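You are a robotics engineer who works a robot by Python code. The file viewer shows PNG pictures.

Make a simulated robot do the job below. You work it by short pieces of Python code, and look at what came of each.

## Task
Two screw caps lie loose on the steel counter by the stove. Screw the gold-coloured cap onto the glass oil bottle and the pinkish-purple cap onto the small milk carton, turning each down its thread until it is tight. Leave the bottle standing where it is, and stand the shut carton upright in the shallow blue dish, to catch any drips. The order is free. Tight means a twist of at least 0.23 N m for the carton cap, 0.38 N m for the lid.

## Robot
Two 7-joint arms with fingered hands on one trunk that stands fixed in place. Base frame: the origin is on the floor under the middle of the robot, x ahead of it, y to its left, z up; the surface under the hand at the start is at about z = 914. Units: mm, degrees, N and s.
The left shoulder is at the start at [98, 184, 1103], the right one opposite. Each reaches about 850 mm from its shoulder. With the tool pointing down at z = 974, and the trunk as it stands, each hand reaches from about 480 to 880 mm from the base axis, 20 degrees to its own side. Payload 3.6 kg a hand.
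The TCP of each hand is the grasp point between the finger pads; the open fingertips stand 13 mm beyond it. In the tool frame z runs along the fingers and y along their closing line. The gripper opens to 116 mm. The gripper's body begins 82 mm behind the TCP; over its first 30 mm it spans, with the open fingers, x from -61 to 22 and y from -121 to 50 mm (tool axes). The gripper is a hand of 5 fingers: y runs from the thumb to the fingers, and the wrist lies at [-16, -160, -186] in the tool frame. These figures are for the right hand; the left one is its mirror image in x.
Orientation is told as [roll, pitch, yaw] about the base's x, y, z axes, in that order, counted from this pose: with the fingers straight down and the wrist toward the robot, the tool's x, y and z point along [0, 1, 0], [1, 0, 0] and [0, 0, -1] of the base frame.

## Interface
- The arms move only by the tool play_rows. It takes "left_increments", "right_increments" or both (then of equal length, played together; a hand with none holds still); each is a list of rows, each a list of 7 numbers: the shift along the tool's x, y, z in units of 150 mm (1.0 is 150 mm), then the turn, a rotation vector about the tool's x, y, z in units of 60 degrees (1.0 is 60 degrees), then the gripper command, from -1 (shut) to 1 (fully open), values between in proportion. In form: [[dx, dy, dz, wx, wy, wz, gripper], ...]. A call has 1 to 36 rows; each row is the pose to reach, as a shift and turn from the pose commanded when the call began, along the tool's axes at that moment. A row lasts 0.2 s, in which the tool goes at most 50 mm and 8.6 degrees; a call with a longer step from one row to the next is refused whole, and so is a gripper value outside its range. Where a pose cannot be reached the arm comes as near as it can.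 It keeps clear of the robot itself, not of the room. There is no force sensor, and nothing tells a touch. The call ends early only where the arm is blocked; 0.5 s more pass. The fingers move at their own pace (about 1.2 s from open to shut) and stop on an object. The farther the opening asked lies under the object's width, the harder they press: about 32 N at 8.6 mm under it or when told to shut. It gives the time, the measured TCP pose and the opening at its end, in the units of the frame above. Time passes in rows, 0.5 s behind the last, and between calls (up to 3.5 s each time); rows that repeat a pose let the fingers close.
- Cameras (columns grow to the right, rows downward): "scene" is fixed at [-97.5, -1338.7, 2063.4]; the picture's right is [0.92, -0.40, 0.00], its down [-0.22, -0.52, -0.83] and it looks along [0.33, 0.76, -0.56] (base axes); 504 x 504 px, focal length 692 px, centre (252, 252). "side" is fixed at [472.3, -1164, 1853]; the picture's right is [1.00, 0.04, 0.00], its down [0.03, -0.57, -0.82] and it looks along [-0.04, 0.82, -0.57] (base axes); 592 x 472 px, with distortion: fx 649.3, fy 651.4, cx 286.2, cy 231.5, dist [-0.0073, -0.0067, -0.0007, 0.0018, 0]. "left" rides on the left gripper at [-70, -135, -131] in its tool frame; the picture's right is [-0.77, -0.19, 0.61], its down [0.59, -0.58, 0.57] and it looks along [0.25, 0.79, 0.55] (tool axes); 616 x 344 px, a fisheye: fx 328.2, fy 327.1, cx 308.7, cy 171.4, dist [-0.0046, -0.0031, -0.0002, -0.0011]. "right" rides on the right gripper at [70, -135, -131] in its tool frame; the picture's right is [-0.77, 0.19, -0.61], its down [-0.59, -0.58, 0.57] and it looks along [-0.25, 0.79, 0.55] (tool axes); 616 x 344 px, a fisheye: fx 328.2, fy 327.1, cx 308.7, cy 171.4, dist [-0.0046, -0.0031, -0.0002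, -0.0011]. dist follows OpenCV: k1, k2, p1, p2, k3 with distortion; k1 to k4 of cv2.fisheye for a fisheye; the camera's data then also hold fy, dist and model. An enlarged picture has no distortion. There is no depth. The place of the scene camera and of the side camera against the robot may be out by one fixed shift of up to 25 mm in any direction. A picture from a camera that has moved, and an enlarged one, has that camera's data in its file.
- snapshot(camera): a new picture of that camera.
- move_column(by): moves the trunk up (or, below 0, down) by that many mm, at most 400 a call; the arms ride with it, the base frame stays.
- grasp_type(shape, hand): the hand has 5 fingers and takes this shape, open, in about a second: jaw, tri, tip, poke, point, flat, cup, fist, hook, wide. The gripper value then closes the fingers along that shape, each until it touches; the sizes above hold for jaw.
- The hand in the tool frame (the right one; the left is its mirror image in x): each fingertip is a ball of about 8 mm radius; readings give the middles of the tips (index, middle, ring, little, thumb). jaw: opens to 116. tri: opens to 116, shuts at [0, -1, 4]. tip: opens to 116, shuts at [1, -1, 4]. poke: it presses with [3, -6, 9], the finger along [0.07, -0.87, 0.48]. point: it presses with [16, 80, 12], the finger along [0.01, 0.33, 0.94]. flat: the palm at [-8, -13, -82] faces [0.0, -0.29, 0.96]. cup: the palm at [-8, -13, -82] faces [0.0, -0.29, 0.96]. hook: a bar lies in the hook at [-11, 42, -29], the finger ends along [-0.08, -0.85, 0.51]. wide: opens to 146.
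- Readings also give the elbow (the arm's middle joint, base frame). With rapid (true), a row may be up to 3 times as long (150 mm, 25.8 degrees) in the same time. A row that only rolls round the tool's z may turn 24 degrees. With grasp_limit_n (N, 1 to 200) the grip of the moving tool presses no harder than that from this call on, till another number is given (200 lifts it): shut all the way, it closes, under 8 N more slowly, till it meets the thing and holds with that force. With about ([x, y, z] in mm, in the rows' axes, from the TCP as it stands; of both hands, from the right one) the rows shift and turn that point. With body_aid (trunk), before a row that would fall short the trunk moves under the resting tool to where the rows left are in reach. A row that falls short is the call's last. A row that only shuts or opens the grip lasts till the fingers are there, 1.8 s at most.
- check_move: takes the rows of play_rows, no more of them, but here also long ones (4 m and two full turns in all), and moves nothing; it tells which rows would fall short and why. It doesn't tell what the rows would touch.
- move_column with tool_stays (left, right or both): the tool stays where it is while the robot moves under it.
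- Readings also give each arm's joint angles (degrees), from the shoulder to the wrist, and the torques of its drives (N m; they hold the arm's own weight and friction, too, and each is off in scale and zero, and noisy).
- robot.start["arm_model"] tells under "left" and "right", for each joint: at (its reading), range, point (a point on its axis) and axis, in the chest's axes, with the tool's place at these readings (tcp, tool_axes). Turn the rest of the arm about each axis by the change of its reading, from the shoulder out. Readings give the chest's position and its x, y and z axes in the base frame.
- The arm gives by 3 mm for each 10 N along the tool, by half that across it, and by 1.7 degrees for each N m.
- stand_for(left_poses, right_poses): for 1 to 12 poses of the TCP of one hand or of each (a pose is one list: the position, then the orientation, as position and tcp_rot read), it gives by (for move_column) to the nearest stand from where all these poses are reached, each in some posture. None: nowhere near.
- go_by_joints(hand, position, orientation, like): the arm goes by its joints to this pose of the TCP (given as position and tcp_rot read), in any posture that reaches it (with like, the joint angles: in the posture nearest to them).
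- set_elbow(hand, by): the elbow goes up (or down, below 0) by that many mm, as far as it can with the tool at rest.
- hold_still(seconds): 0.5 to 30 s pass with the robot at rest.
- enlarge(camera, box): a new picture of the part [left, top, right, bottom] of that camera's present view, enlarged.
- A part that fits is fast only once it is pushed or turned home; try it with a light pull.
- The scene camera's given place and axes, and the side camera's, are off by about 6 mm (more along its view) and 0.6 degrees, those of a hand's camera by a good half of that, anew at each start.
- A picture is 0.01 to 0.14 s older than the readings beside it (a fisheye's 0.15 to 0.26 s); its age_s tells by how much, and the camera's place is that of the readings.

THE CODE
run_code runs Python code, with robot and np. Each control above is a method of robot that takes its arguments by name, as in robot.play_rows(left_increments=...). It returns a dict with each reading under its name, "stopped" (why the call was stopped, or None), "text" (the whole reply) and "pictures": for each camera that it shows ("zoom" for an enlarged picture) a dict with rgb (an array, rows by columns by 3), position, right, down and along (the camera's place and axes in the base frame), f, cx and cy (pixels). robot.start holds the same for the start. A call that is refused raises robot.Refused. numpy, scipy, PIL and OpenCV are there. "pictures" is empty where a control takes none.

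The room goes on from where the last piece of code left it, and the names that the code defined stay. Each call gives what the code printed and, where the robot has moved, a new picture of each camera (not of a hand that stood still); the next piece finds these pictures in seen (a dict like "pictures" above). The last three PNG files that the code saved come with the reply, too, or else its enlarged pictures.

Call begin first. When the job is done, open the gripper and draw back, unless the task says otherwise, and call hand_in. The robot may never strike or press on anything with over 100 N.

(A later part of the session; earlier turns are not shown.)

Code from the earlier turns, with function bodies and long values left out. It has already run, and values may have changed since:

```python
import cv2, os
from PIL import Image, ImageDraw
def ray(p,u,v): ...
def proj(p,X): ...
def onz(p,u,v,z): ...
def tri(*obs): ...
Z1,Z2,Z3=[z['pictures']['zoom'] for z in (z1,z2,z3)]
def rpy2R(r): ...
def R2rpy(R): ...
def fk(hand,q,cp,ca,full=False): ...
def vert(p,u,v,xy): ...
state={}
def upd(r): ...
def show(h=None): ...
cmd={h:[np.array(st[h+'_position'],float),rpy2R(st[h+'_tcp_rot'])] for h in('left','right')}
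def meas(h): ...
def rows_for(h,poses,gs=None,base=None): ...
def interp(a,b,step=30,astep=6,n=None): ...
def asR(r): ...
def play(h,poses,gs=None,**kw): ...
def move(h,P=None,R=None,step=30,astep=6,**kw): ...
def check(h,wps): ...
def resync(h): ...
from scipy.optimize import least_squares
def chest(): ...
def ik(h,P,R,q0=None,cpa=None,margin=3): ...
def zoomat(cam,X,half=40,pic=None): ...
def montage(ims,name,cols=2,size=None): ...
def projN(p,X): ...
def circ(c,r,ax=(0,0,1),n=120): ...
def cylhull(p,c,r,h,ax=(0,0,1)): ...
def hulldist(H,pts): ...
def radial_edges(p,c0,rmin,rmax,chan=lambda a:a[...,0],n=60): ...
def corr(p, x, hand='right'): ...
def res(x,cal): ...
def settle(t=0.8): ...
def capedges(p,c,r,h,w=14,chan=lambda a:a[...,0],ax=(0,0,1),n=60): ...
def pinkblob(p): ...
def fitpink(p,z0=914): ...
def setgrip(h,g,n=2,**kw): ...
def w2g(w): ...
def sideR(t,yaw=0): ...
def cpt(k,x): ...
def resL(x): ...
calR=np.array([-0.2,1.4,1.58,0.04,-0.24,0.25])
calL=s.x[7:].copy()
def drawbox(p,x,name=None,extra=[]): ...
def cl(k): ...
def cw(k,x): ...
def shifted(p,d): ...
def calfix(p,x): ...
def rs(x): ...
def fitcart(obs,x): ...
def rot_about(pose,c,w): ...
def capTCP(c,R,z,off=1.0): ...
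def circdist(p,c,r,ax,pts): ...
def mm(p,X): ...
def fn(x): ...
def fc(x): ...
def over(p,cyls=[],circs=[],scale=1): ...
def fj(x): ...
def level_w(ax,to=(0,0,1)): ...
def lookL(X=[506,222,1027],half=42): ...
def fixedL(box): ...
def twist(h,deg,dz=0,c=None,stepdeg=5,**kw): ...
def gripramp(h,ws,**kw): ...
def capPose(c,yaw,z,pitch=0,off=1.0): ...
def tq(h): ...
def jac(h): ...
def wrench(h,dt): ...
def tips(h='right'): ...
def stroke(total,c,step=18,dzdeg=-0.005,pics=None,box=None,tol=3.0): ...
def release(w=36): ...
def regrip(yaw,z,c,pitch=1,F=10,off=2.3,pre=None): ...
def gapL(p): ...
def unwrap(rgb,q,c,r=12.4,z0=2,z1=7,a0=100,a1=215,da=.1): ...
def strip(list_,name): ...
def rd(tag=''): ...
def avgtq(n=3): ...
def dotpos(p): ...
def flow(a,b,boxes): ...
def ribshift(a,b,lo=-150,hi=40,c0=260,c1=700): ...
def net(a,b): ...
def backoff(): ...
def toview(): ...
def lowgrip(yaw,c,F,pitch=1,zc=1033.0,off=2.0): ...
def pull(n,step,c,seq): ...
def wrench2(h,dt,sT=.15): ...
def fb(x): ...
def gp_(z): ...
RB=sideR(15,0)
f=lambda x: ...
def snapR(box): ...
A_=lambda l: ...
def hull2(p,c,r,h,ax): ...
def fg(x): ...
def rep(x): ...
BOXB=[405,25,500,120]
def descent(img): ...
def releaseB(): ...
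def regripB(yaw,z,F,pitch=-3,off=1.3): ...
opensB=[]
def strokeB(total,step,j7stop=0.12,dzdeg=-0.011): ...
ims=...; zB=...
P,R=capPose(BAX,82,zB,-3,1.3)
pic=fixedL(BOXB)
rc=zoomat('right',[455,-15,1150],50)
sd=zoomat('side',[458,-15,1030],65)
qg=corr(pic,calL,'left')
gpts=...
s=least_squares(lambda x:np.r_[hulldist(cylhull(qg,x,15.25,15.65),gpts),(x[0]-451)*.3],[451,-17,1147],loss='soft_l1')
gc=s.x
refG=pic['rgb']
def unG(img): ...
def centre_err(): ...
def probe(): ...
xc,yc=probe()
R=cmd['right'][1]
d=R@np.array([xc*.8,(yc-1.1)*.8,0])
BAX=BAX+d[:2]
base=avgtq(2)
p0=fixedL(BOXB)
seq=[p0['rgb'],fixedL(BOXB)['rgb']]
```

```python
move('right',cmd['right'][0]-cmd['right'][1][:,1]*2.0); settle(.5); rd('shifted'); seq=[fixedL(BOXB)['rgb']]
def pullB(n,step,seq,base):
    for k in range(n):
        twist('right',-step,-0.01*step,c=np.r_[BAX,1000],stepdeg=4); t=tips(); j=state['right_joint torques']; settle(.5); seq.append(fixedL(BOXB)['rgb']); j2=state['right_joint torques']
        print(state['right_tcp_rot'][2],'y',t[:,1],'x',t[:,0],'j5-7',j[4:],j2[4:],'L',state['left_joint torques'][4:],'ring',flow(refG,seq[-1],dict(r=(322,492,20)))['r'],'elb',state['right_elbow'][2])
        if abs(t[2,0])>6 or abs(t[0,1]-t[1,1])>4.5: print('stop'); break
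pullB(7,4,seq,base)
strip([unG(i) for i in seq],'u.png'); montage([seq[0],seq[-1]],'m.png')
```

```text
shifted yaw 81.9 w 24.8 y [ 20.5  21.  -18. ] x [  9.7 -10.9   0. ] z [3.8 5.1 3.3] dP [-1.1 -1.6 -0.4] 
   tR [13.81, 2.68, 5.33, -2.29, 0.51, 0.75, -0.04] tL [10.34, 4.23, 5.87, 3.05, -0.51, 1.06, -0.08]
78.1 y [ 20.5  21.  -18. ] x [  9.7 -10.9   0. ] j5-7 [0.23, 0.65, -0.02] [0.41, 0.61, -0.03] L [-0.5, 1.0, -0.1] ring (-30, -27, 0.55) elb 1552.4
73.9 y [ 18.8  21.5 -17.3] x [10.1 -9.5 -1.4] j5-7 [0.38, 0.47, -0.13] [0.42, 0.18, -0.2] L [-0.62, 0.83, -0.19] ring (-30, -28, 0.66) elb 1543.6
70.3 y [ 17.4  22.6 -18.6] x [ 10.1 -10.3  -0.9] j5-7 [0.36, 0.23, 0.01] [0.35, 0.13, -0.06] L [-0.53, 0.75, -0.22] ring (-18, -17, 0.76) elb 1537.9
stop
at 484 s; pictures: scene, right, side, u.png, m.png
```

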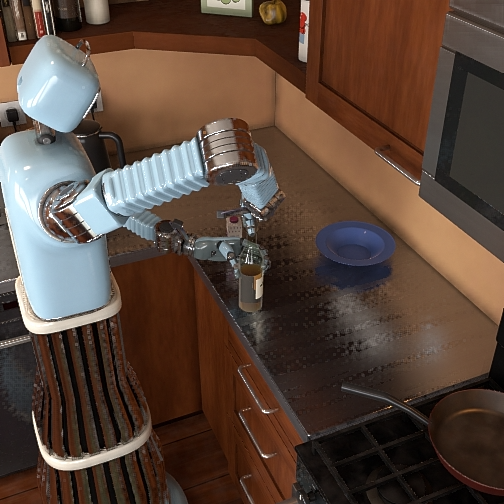

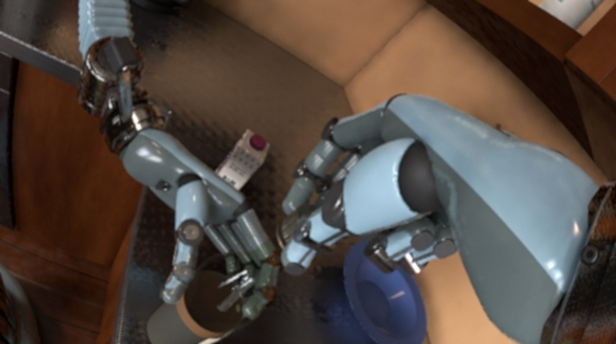

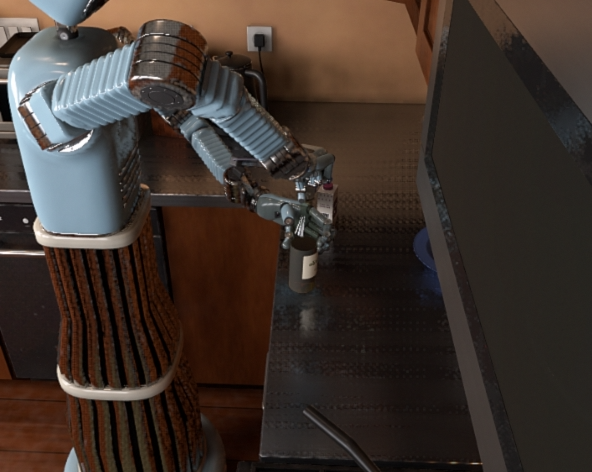

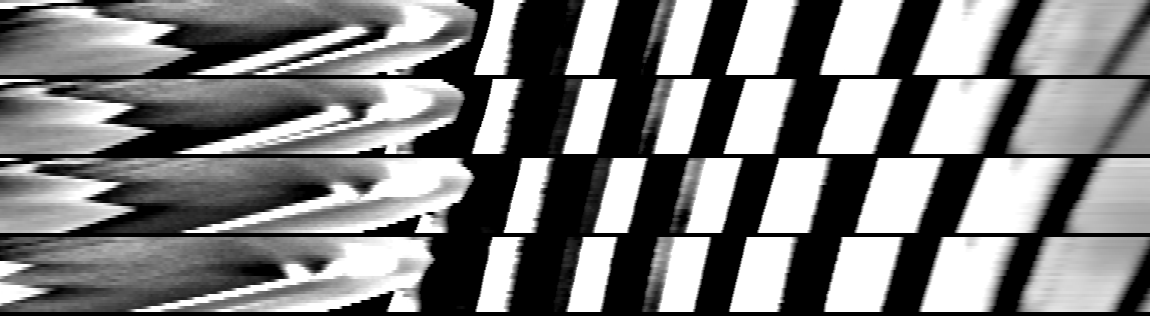

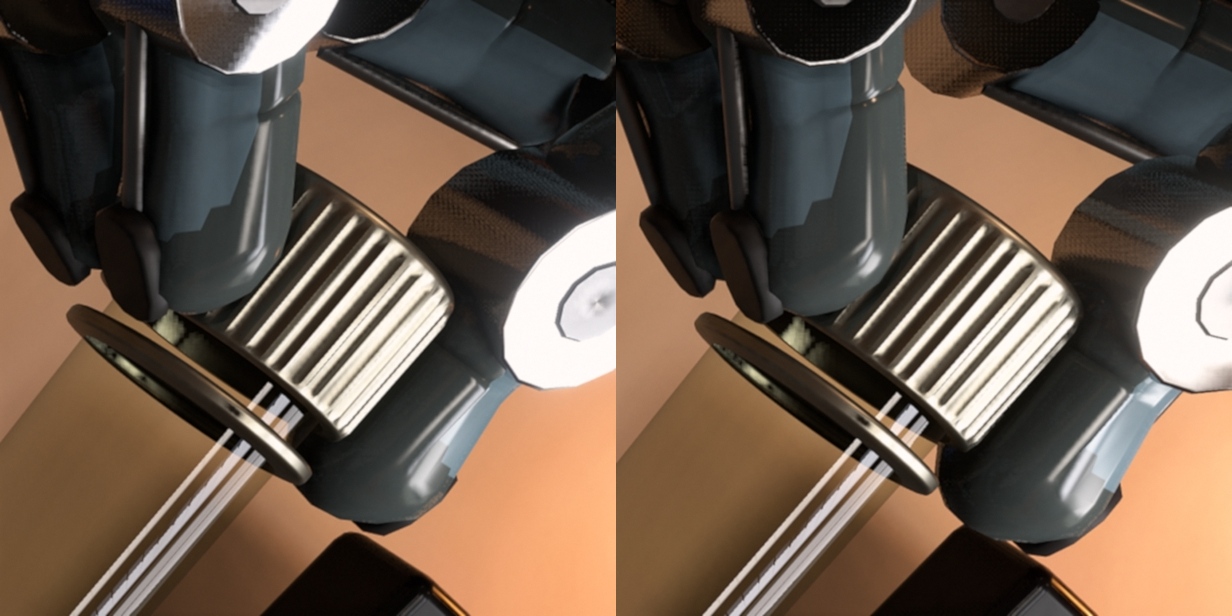

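```python
a1=avgtq(4); releaseB(); a0=avgtq(4)
print(np.round(a1[0]-a0[0],2).tolist(),wrench2('right',a1[0]-a0[0]),np.round(a1[1]-a0[1],2).tolist(),np.round(wrench('left',a1[1]-a0[1]),2).tolist())
print('x_tool',cmd['right'][1][:,0]); print(np.round(a0[2].std(0),2).tolist())
p=fixedL(BOXB); print(descent(p['rgb'])); strip([unG(i) for i in [refG,p['rgb']]],'u.png'); Image.fromarray(p['rgb']).save('m.png')
```

```text
[-0.12, 0.31, -0.9, -1.15, 0.01, -0.49, 0.02] ([1.73, -1.07, -0.79, 0.02, 0.03, -0.09], 0.16) [-1.21, 0.81, -0.93, -0.44, -0.03, -0.05, -0.12] [-2.61, 1.41, -0.76, 0.17, 0.01, 0.24]
x_tool [-0.9  0.3 -0. ]
[0.05, 0.17, 0.26, 0.22, 0.04, 0.06, 0.02]
(2.92, (-6, -3, 1.0), 0.98)
at 490 s; pictures: scene, right, side, u.png, m.png
```

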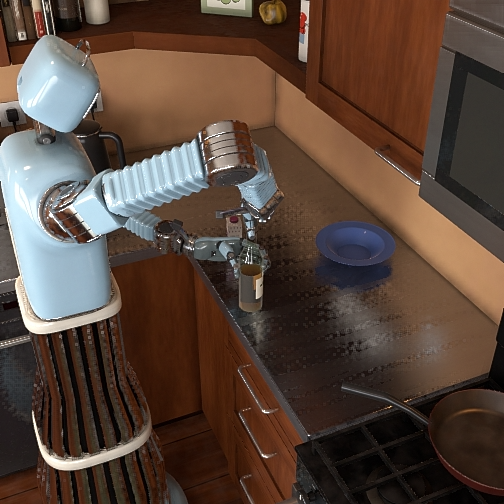

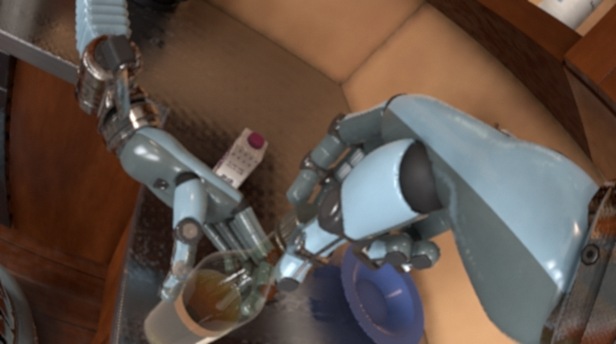

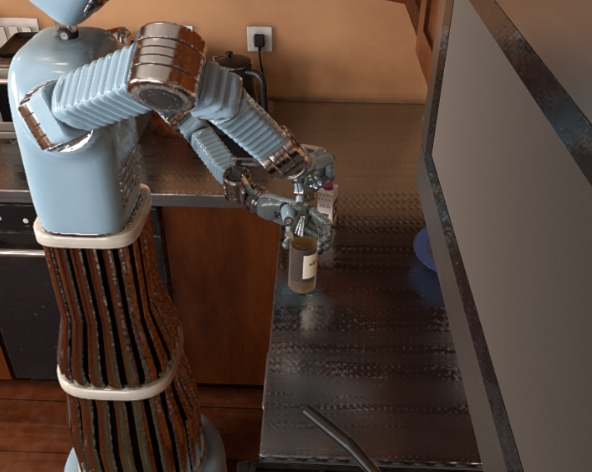

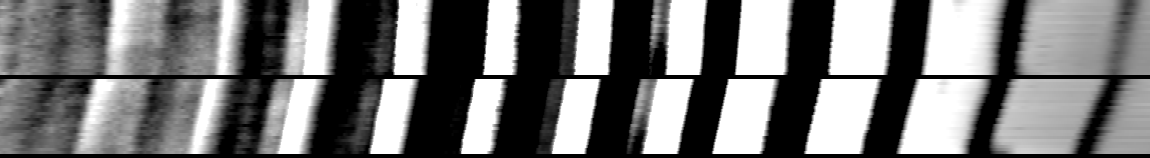

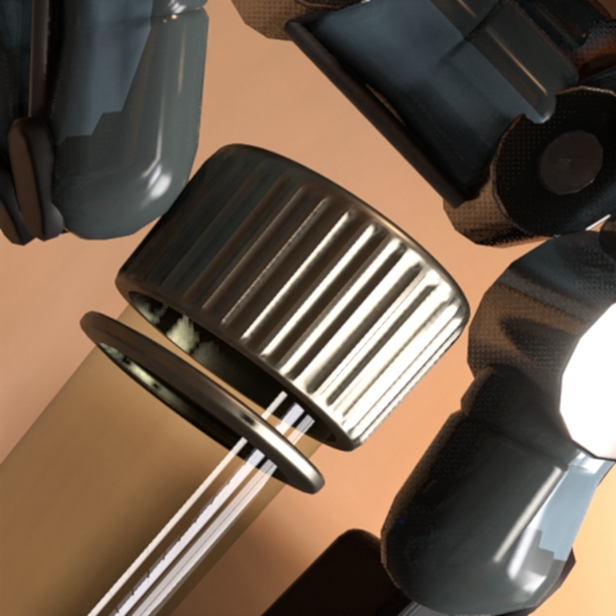

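```python
move('right',cmd['right'][0]+[0,0,35],step=6)
sdA=robot.enlarge(camera='side',box=[250,170,370,300])['pictures']['zoom']
gripramp('left',[50,54,57,60,63,66,70,72,72],grasp_limit_n=200); settle(1.0)
sdB=robot.enlarge(camera='side',box=[250,170,370,300])['pictures']['zoom']; nB=fixedL(BOXB); lbody=zoomat('left',[452,-15,1030],120)
print(descent(nB['rgb'])); P,R=meas('left'); print(P,P+np.array(state['left_fingertips'])@R.T)
montage([Z1['rgb'],sdA['rgb'],sdB['rgb'],nB['rgb']],'m.png')
```

```text
(0.76, (30, 30, 0.7), 0.54)
[ 450.4  -14.9 1026.7] [[ 494.3  -22.7 1033.8]
 [ 494.7  -17.1 1014.9]
 [ 495.    -6.9 1000.3]
 [ 498.7   12.5  989.2]
 [ 405.6  -19.1 1025. ]]
at 495 s; pictures: scene, right, left, side, m.png
```

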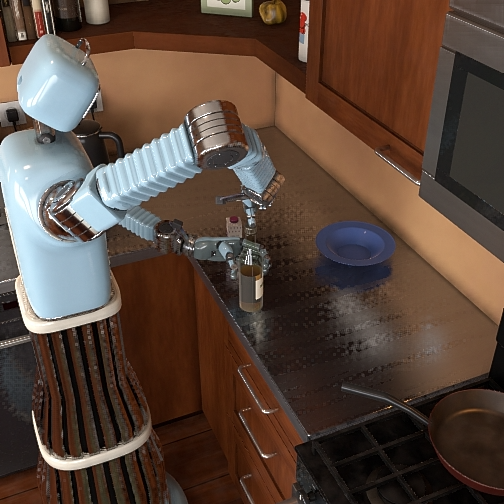

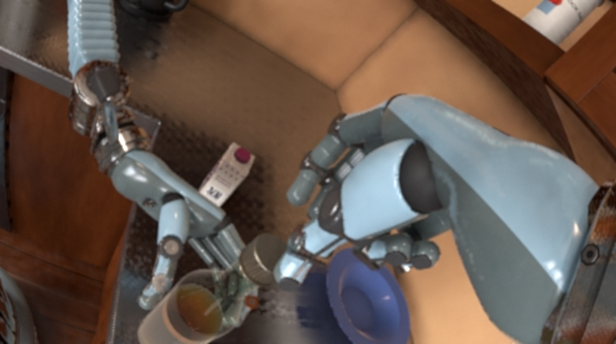

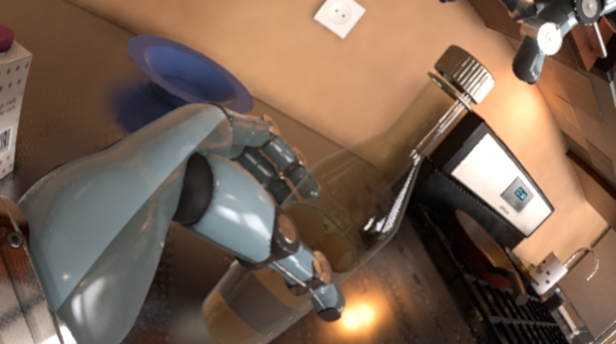

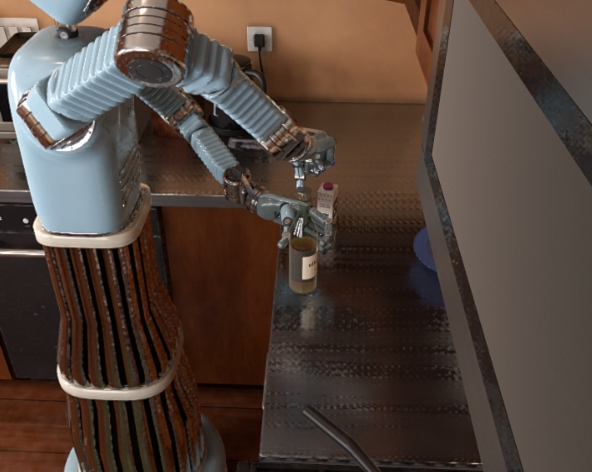

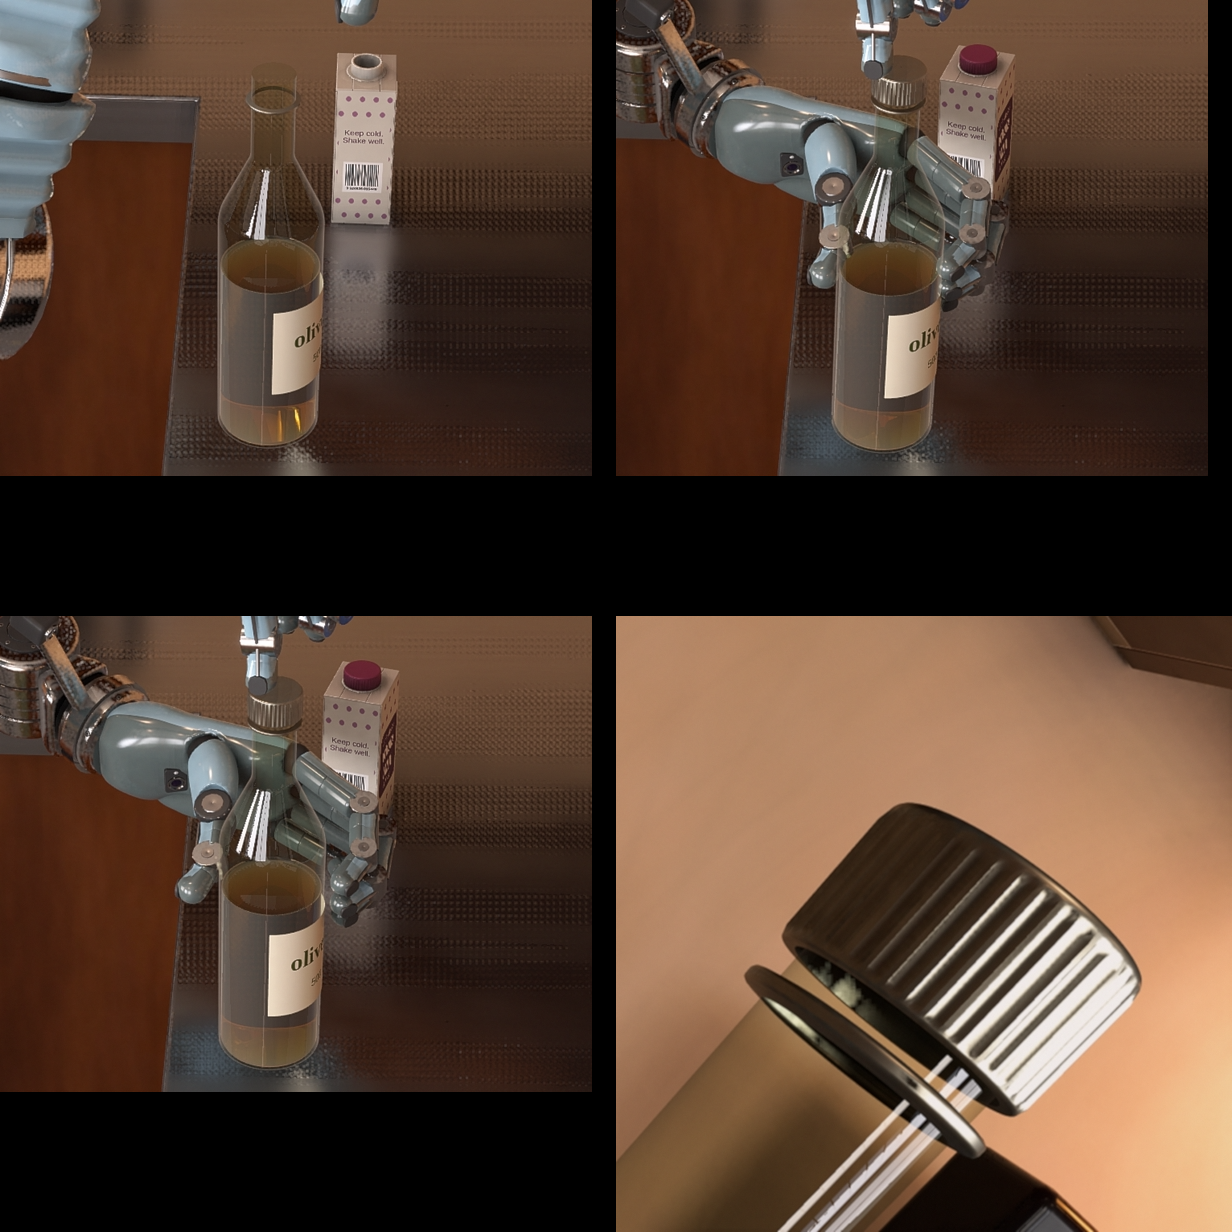

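```python
ql=corr(nB,calL,'left'); print('ring now',onz(ql,(746+986)/2-616,(970+1153)/2-616,1143.6))
rc=zoomat('right',[452,-22,1155],45)
o,d=ray(ql,(746+986)/2-616,(970+1153)/2-616); print(o+d*((450-o[0])/d[0]))
move('left',[451.0,-21.5,1043],RB,step=6); settle(.5)
gripramp('left',[70,67,65,63,61,59,57,55,53,50,47,0,0],grasp_limit_n=200); settle(.6); P,R=meas('left'); print(P,P+np.array(state['left_fingertips'])@R.T,tq('left'))
sdA=robot.enlarge(camera='side',box=[250,170,370,300])['pictures']['zoom']
move('left',cmd['left'][0]+[0,0,-4],step=2); settle(.6); print(meas('left')[0],tq('left'))
sdC=robot.enlarge(camera='side',box=[250,170,370,300])['pictures']['zoom']; rc2=zoomat('right',[452,-22,1155],45)
u,v=proj(robot.snapshot(camera='left')['pictures']['left'],[451,-22,1152]); BOXB=[int(u-47),int(v-47),int(u+48),int(v+48)]; nC=fixedL(BOXB)
montage([sdB['rgb'],sdC['rgb'],np.clip(rc2['rgb']*1.4,0,255).astype(np.uint8),nC['rgb']],'m.png')
```

```text
ring now [ 456.8  -29.6 1143.6]
[ 450.   -23.8 1142.9]
[ 452.1  -20.4 1043.3] [[ 491.3  -27.8 1050.2]
 [ 490.3  -21.5 1032.9]
 [ 490.7  -12.6 1018.1]
 [ 489.4    7.1 1005. ]
 [ 415.6  -25.  1041.7]] [ 9.6  3.3  5.1  3.1 -0.7  0.5 -0.1]
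[ 452.9  -21.1 1042.5] [ 7.2  5.1  1.7  1.2 -0.2  0.3 -0.3]
at 502 s; pictures: scene, left, side, m.png
```

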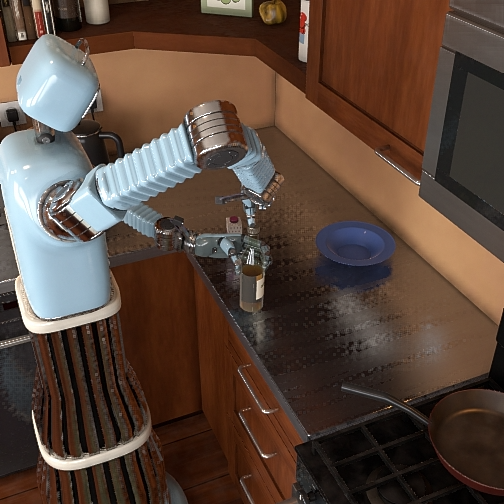

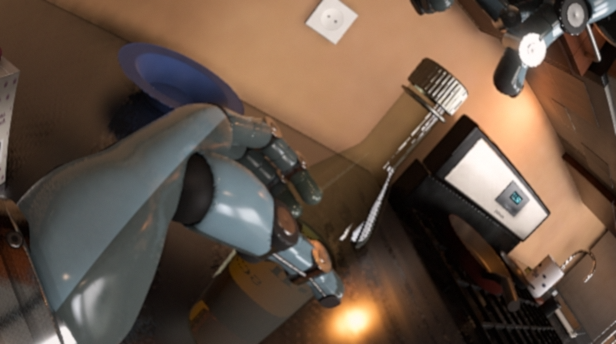

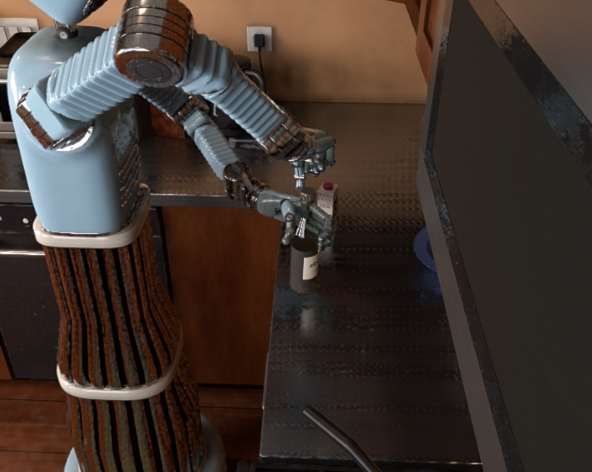

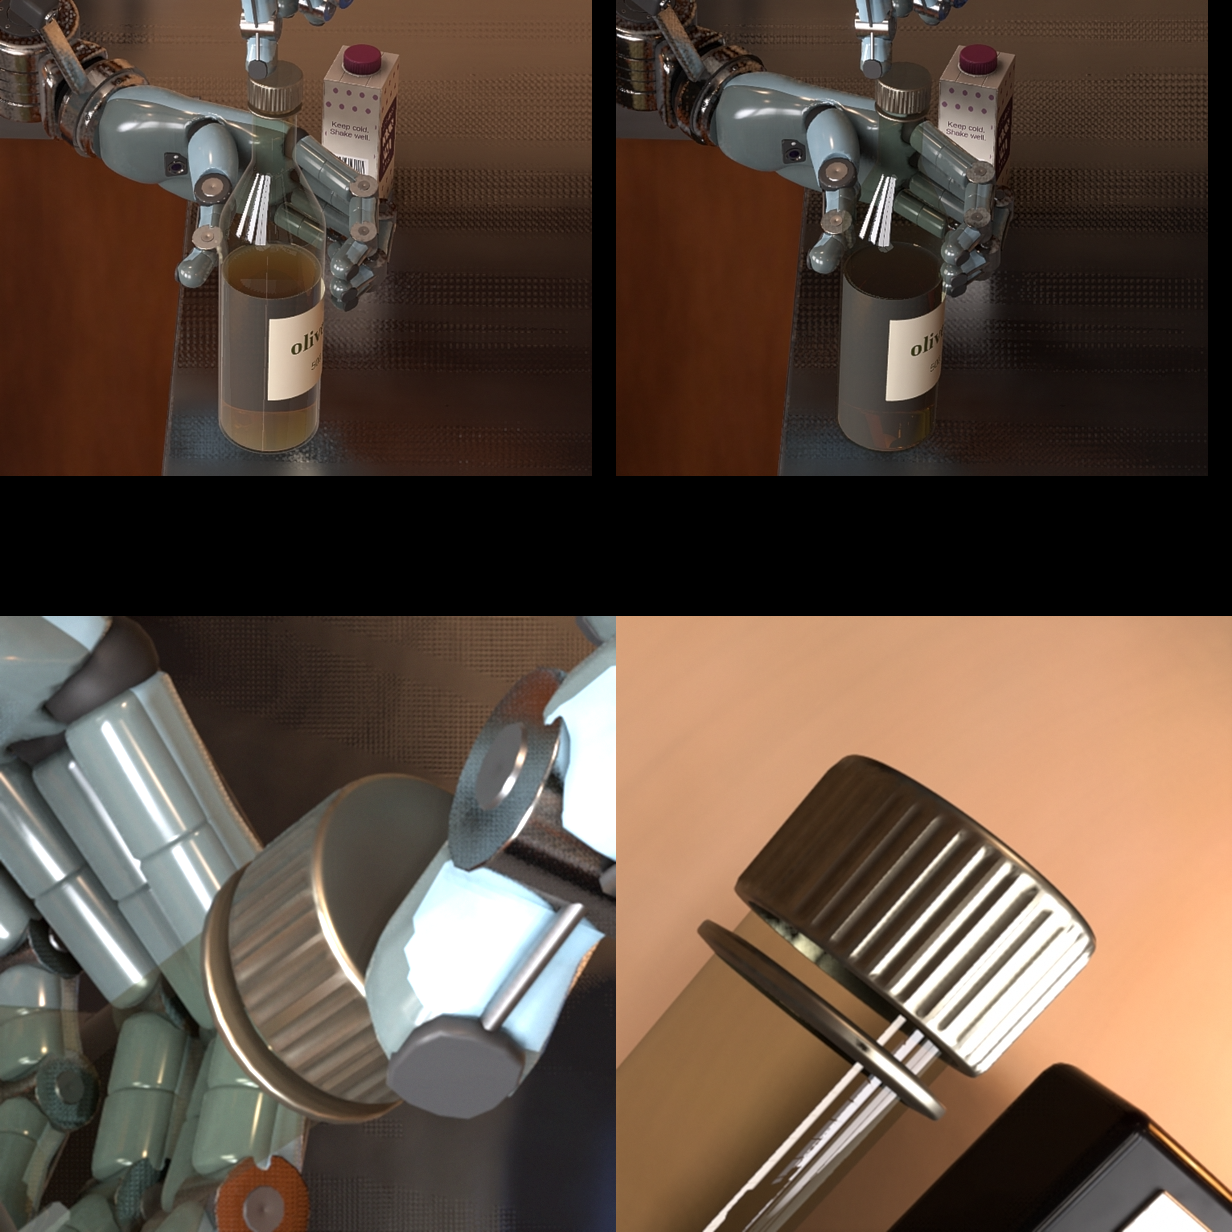

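```python
P,R=rot_about(cmd['left'],[452,-22,914],[0,-1.1,0]); move('left',P,R,n=None) if False else move('left',P,R,step=1); settle(.6)
sdC=robot.enlarge(camera='side',box=[250,170,370,300])['pictures']['zoom']; rc3=zoomat('right',[452,-22,1155],45); nC=fixedL(BOXB)
montage([sdB['rgb'],sdC['rgb'],np.clip(rc3['rgb']*1.4,0,255).astype(np.uint8),nC['rgb']],'m.png'); show()
```

```text
left [449.8, -20.1, 1042.5] [-75.3, -1.4, -0.1] w 60.0 q [17.6, 45.4, -57.3, 109.2, 122.4, 17.6, -3.2] elb [128.9, 392.0, 1148.3]
right [453.7, -19.1, 1193.7] [-0.2, -3.1, 69.8] w 42.4 q [125.5, 58.5, -139.9, 115.4, 48.6, 16.0, 56.0] elb [255.7, -328.3, 1571.9]
t 503.4 chest [5.3, 0.3, 1367.4] [0.9999, 0.0, -0.0138]
at 503 s; pictures: scene, side, m.png
```

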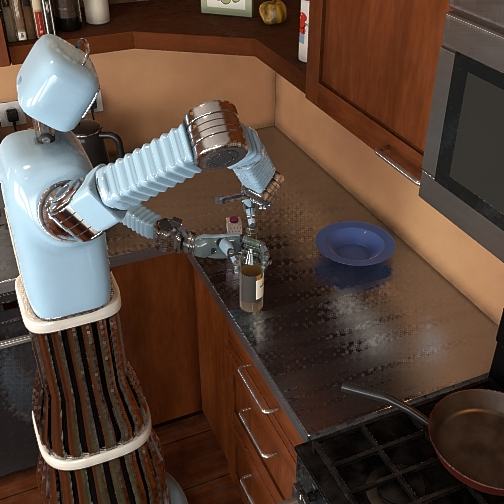

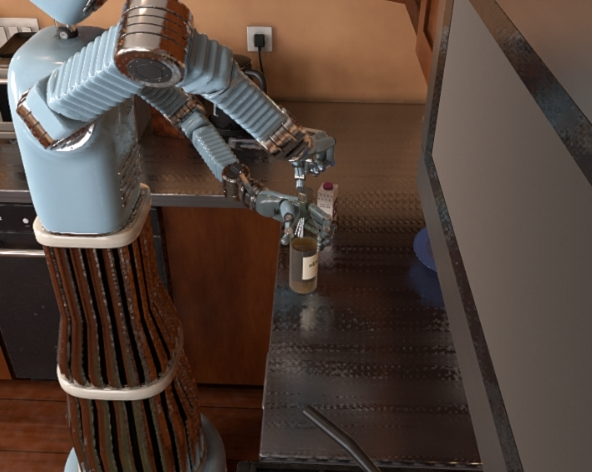

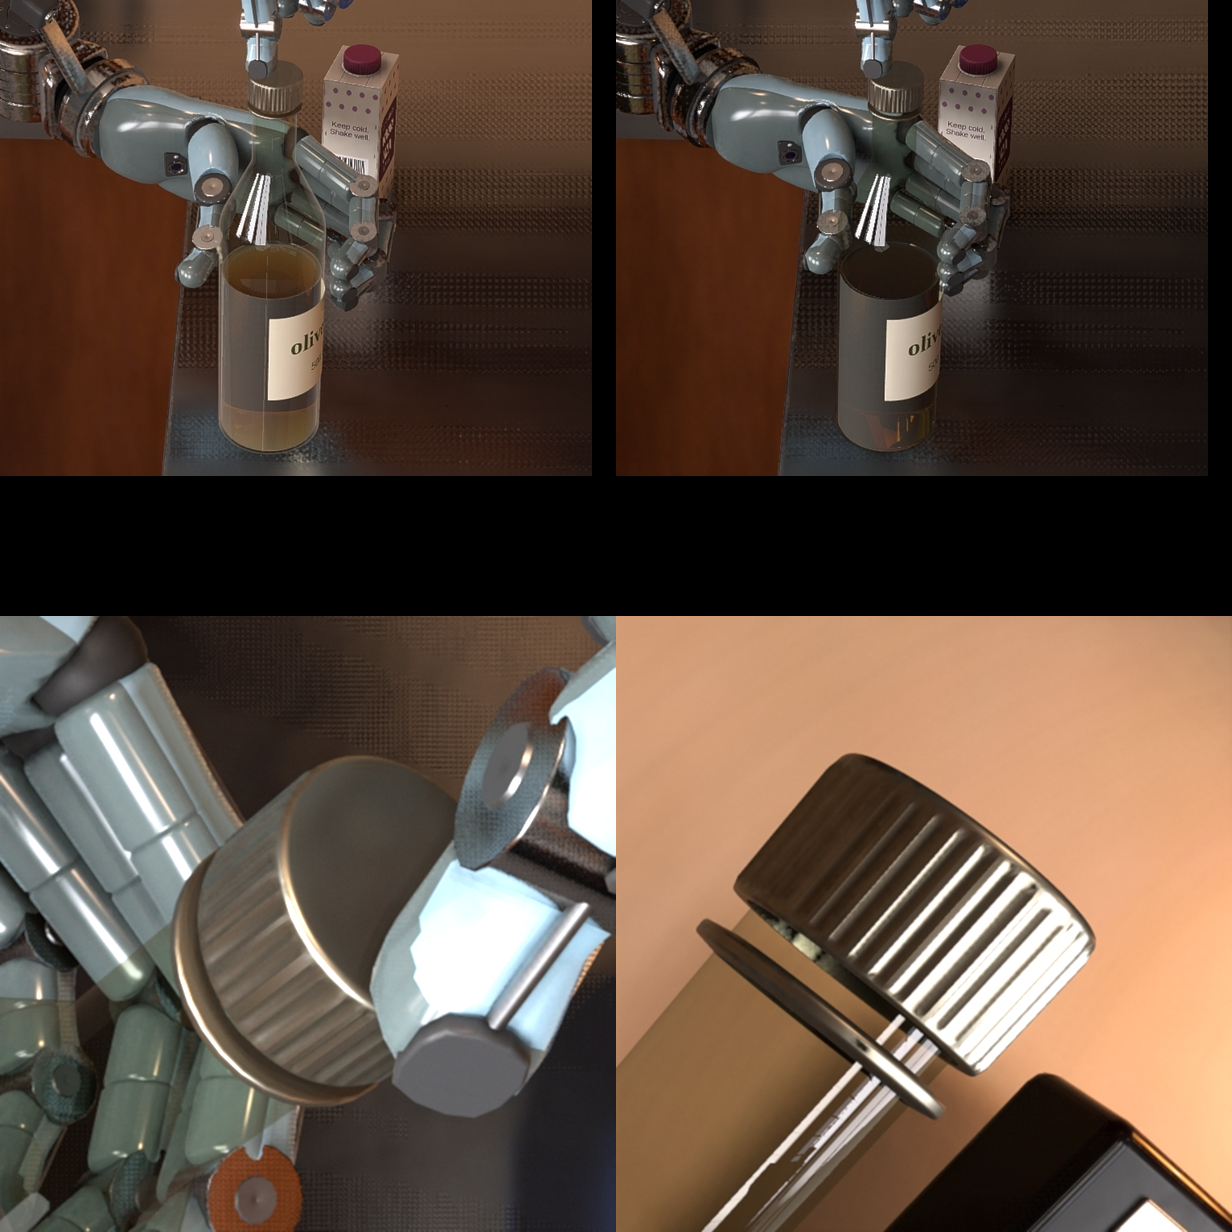

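```python
q=corr(rc3,calR,'right'); pts=np.array([(196,935),(205,880),(250,820),(300,775),(350,757),(400,765),(440,788),(205,985),(240,1042),(300,1080),(350,1088)],float)-[0,616]
s=least_squares(lambda x:np.r_[hulldist(cylhull(q,x,15.25,15.65),pts),(x[2]-1148.3)*3],[453,-22,1148],loss='soft_l1'); print(s.x,s.fun)
qg=corr(nC,calL,'left'); gpts=np.array([(733,887),(742,902),(790,935),(900,1035),(960,1073),(978,1076),(1040,1010),(1097,947),(1085,912),(1030,855),(940,792),(858,754),(835,762),(780,828)],float)-[616,616]
s2=least_squares(lambda x:np.r_[hulldist(cylhull(qg,x,15.25,15.65),gpts),(x[0]-451)*1],[451,-22,1147],loss='soft_l1'); gc=s2.x; print(gc,s2.fun)
refG=nC['rgb']; refB=refG
def unG(img):
    f=flow(refG,img,dict(r=(98,316,18))); du,dv,_=f['r']; M=np.float32([[1,0,-du],[0,1,-dv]]); im=cv2.warpAffine(img,M,(616,616))
    return unwrap(im,qg,gc,r=15.2,z0=3,z1=12,a0=90,a1=205)
BAX=s.x[:2]+[1.0,1.5]
gripramp('right',[48,48]); P,R=capPose(BAX,62,1180,-6,2.0); move('right',P,R,step=6); P,R=capPose(BAX,62,1163,-6,2.0); move('right',P,R,step=4); settle(.5)
xc,yc=probe(); a=fixedL([BOXB[0],BOXB[1]-20,BOXB[2]+35,BOXB[3]+15]); rd(); print(BAX,state['right_elbow'])
Image.fromarray(a['rgb']).resize((1232,1232),Image.BICUBIC).save('l.png')
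```

```text
[ 455.1  -23.8 1149. ] [-2.  -4.4  0.5  1.4 -0.4  1.   1.8  1.7  3.3  0.1  0.3  2.2]
[ 450.6  -22.6 1148. ] [ 0.1  4.1 -2.4  7.6  3.3 -0.3 -0.7 -0.9  3.5  6.9  2.8 -2.5 -0.4 -0.4
 -0.4]
probe [ 20.6  20.  -20.7] [ 9.  -9.8 -0.8] 0.2 0.9
 yaw 61.9 w 26.9 y [ 20.6  20.  -20.7] x [ 9.  -9.8 -0.8] z [4.6 3.2 2.5] dP [-1.7 -1.   0.2] 
   tR [12.57, 2.85, 8.04, -1.11, 0.01, 0.7, -0.17] tL [7.62, 4.01, 2.02, 1.4, -0.32, 0.24, -0.26]
[456.1 -22.3] [253.0, -395.0, 1487.9]
at 511 s; pictures: scene, right, side, l.png
```

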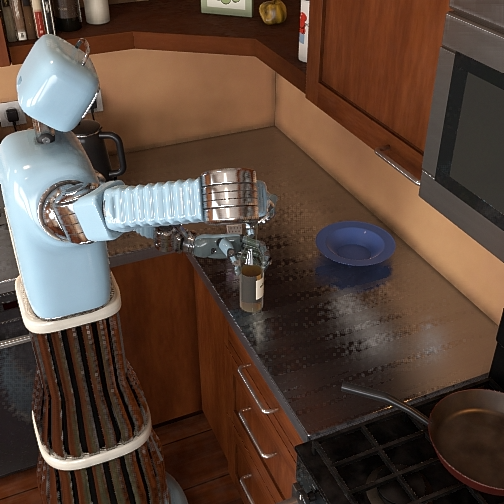

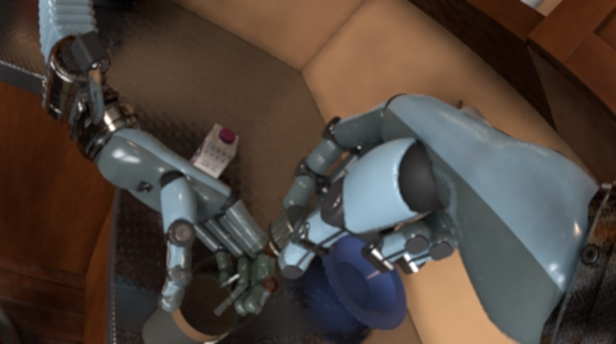

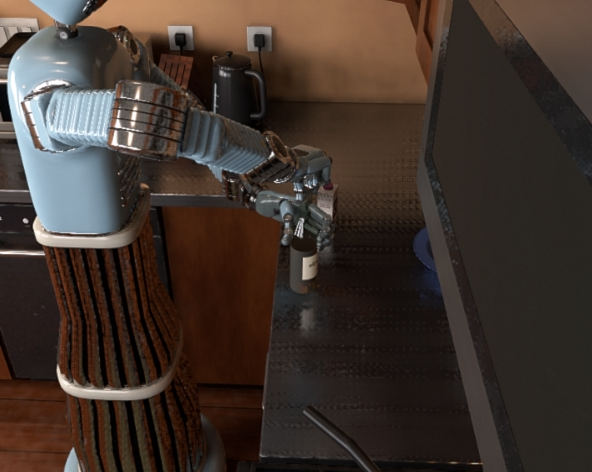

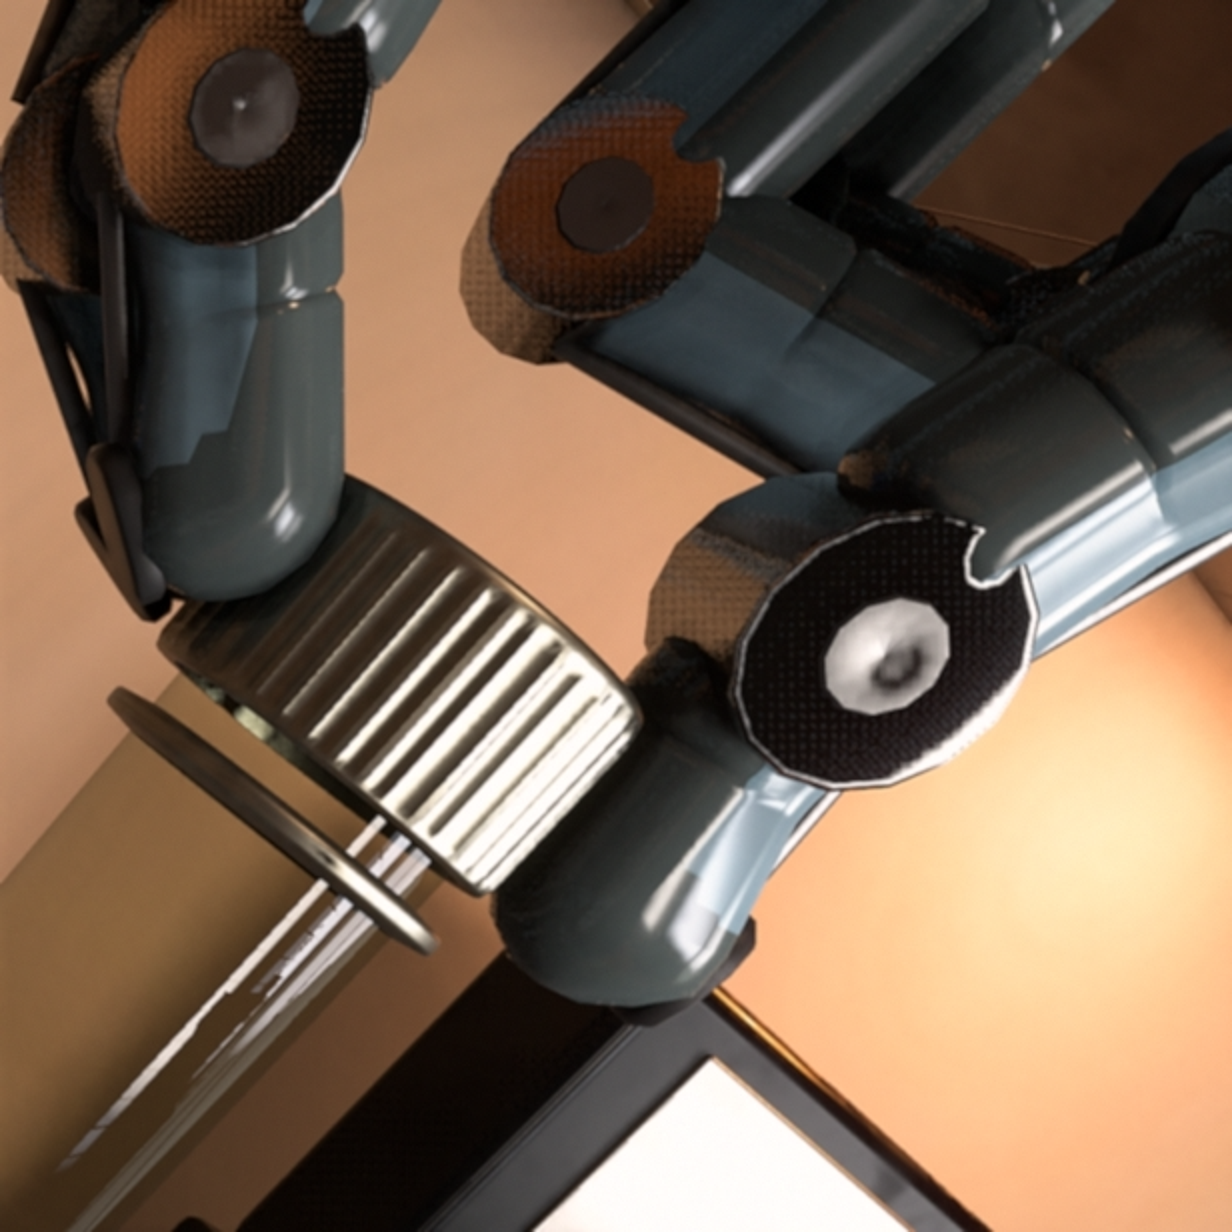

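```python
base=avgtq(2)
gripramp('right',[19,16,13,0,0,0],grasp_limit_n=200); settle(.5); rd('grip'); seq=[refG,fixedL(BOXB)['rgb']]; print(wrench2('right',tq('right')-base[0]),flow(refG,seq[-1],dict(r=(98,316,18))))
def pullB(n,step,seq,base,lim=5):
    for k in range(n):
        twist('right',-step,-0.005*step,c=np.r_[BAX,1000],stepdeg=4); t=tips(); j=state['right_joint torques']; settle(.5); seq.append(fixedL(BOXB)['rgb']); j2=state['right_joint torques']
        print(state['right_tcp_rot'][2],'y',t[:,1],'x',t[:,0],'z',t[:,2],'j5-7',j[4:],j2[4:],'L',np.round(tq('left')-base[1],2).tolist()[4:],'ring',flow(refG,seq[-1],dict(r=(98,316,18)))['r'],'elb',state['right_elbow'][2])
        if abs(t[2,0])>7 or abs(t[0,1]-t[1,1])>lim: print('stop'); break
pullB(7,4,seq,base)
strip([unG(i) for i in seq],'u.png'); montage([seq[1],seq[-1]],'m.png')
```

```text
grip yaw 61.9 w 15.6 y [ 19.9  17.7 -19.8] x [ 10.6 -10.   -1. ] z [4.8 4.  4.5] dP [-1.5 -1.2  0. ] 
   tR [12.79, 2.14, 7.43, -0.76, 0.02, 1.02, -0.07] tL [7.11, 3.82, 2.45, 1.43, -0.3, 0.36, -0.19]
([-0.26, 2.05, -1.05, -0.01, -0.0, -0.01], 0.18) {'r': (-2, 0, 1.0)}
58.3 y [ 19.7  17.6 -18.3] x [  9.7 -10.1   0.6] z [3.1 4.5 5.3] j5-7 [0.02, 0.73, -0.06] [-0.05, 0.72, -0.03] L [0.15, 0.13, 0.05] ring (0, 1, 1.0) elb 1468.1
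54.2 y [ 19.2  18.3 -18. ] x [ 9.8 -9.6 -1.8] z [3.6 5.6 4.9] j5-7 [-0.46, 0.7, 0.06] [-0.4, 0.5, -0.01] L [0.16, 0.17, -0.05] ring (1, 4, 1.0) elb 1446.0
50.4 y [ 17.9  18.3 -17. ] x [10.  -9.6 -2.2] z [3.9 5.6 4.8] j5-7 [-0.67, 0.35, 0.02] [-0.61, 0.3, -0.05] L [0.04, 0.07, -0.02] ring (0, 4, 1.0) elb 1439.2
46.5 y [ 18.6  18.3 -18.1] x [10.4 -9.6  0.6] z [3.7 5.6 5.2] j5-7 [-0.98, 0.18, 0.12] [-0.79, 0.3, 0.1] L [-0.05, -0.16, 0.01] ring (2, 5, 1.0) elb 1423.1
42.8 y [ 18.1  18.3 -18.1] x [ 9.6 -9.6  0.6] z [4.1 5.6 5.2] j5-7 [-1.22, 0.27, 0.14] [-1.3, 0.23, 0.22] L [0.06, -0.07, -0.05] ring (5, 6, 1.0) elb 1421.3
38.6 y [ 18.1  18.3 -18.1] x [ 9.6 -9.6 -1.3] z [4.1 5.6 5.3] j5-7 [-1.65, 0.21, 0.22] [-1.54, 0.22, 0.22] L [0.03, -0.23, 0.06] ring (3, 4, 1.0) elb 1412.1
34.6 y [ 17.9  18.3 -18.1] x [ 9.2 -9.6 -1.3] z [3.9 5.6 5.3] j5-7 [-2.01, 0.0, 0.3] [-1.92, 0.0, 0.33] L [0.05, -0.08, 0.05] ring (4, 3, 1.0) elb 1405.2
at 523 s; pictures: scene, right, side, u.png, m.png
```

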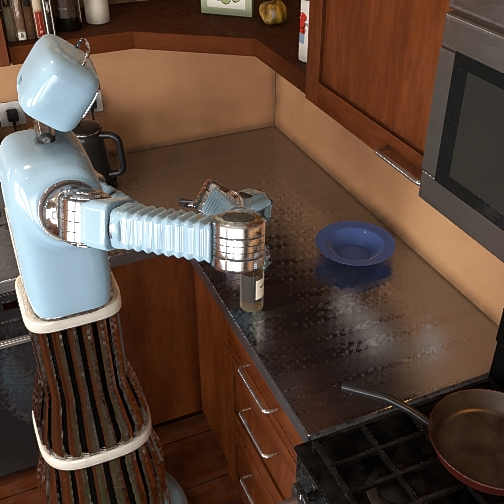

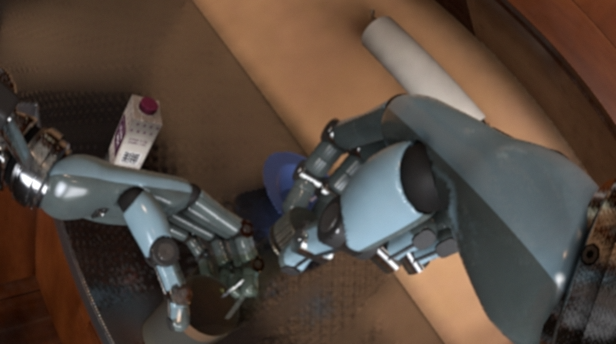

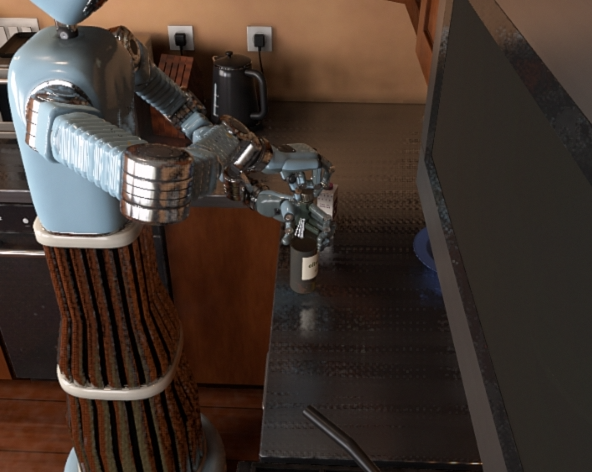

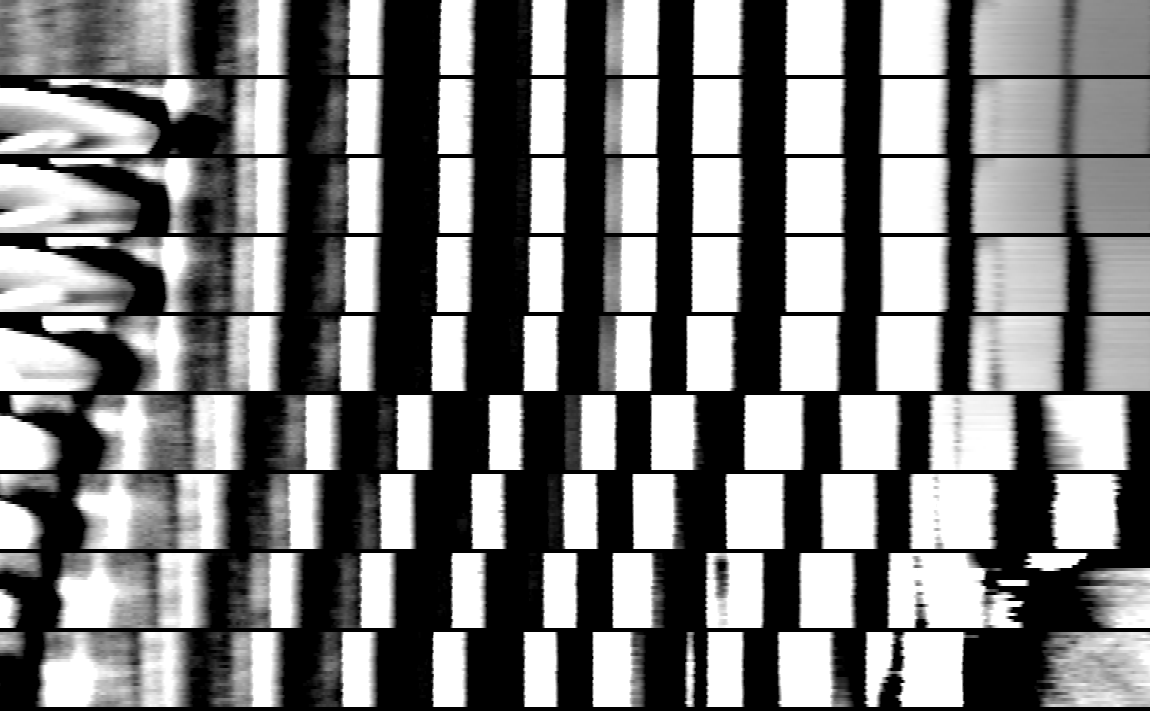

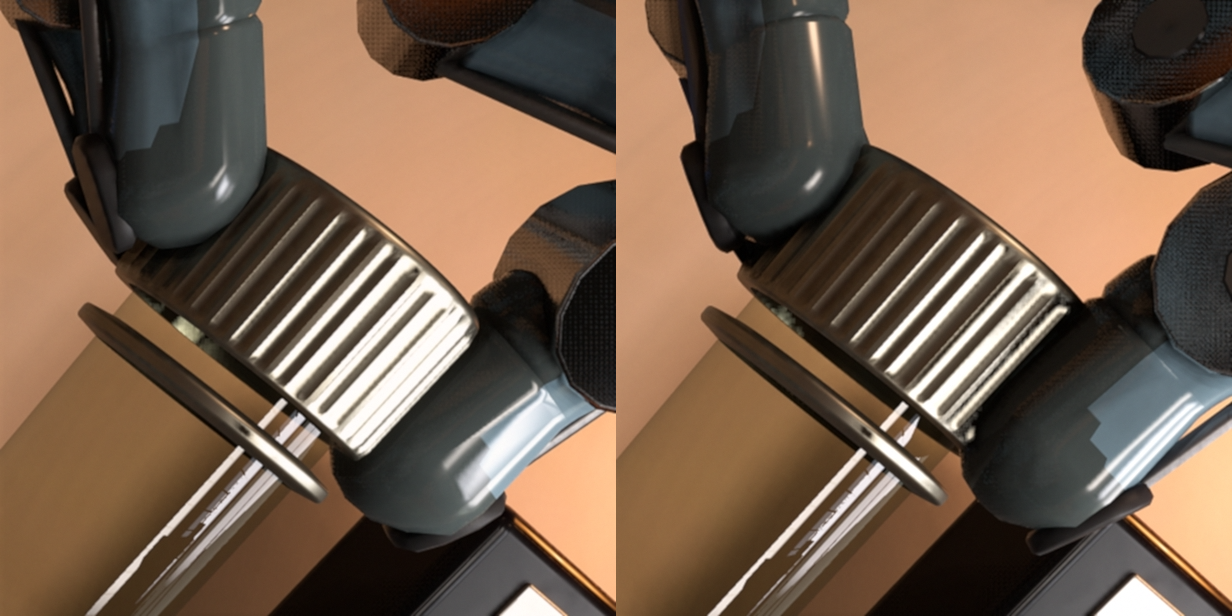

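```python
pullB(2,4,seq,base); a1=avgtq(4); sdL=robot.enlarge(camera='side',box=[250,170,370,300])['pictures']['zoom']
gripramp('right',[8,14,20,25,30,36,44,44]); a0=avgtq(4)
print(np.round(a1[0]-a0[0],2).tolist(),wrench2('right',a1[0]-a0[0]),np.round(a1[1]-a0[1],2).tolist(),np.round(wrench('left',a1[1]-a0[1]),2).tolist())
p=fixedL(BOXB); sdU=robot.enlarge(camera='side',box=[250,170,370,300])['pictures']['zoom']
strip([unG(i) for i in seq[-4:]+[p['rgb']]],'u.png'); montage([sdC['rgb'],sdL['rgb'],sdU['rgb'],p['rgb']],'m.png')
```

```text
30.7 y [ 17.9  18.3 -18.1] x [ 9.2 -9.6 -1.3] z [3.9 5.6 5.3] j5-7 [-2.15, -0.08, 0.32] [-2.15, -0.07, 0.42] L [0.12, -0.04, 0.01] ring (6, 4, 0.99) elb 1401.5
26.6 y [ 16.9  21.1 -18.2] x [  9.2 -10.3   3.7] z [4.3 4.6 5.2] j5-7 [-2.16, -0.42, 0.0] [-2.25, -0.41, 0.05] L [0.15, 0.15, 0.02] ring (11, 6, 0.99) elb 1399.7
[0.8, 1.24, 1.03, -1.35, -0.68, -0.53, 0.05] ([2.83, -0.84, 1.75, 0.01, -0.02, -0.11], 0.17) [-1.01, 0.98, -0.48, 0.1, 0.06, 0.09, -0.01] [-3.63, 2.43, 1.47, 0.39, 0.3, 0.4]
at 532 s; pictures: scene, right, side, u.png, m.png
```

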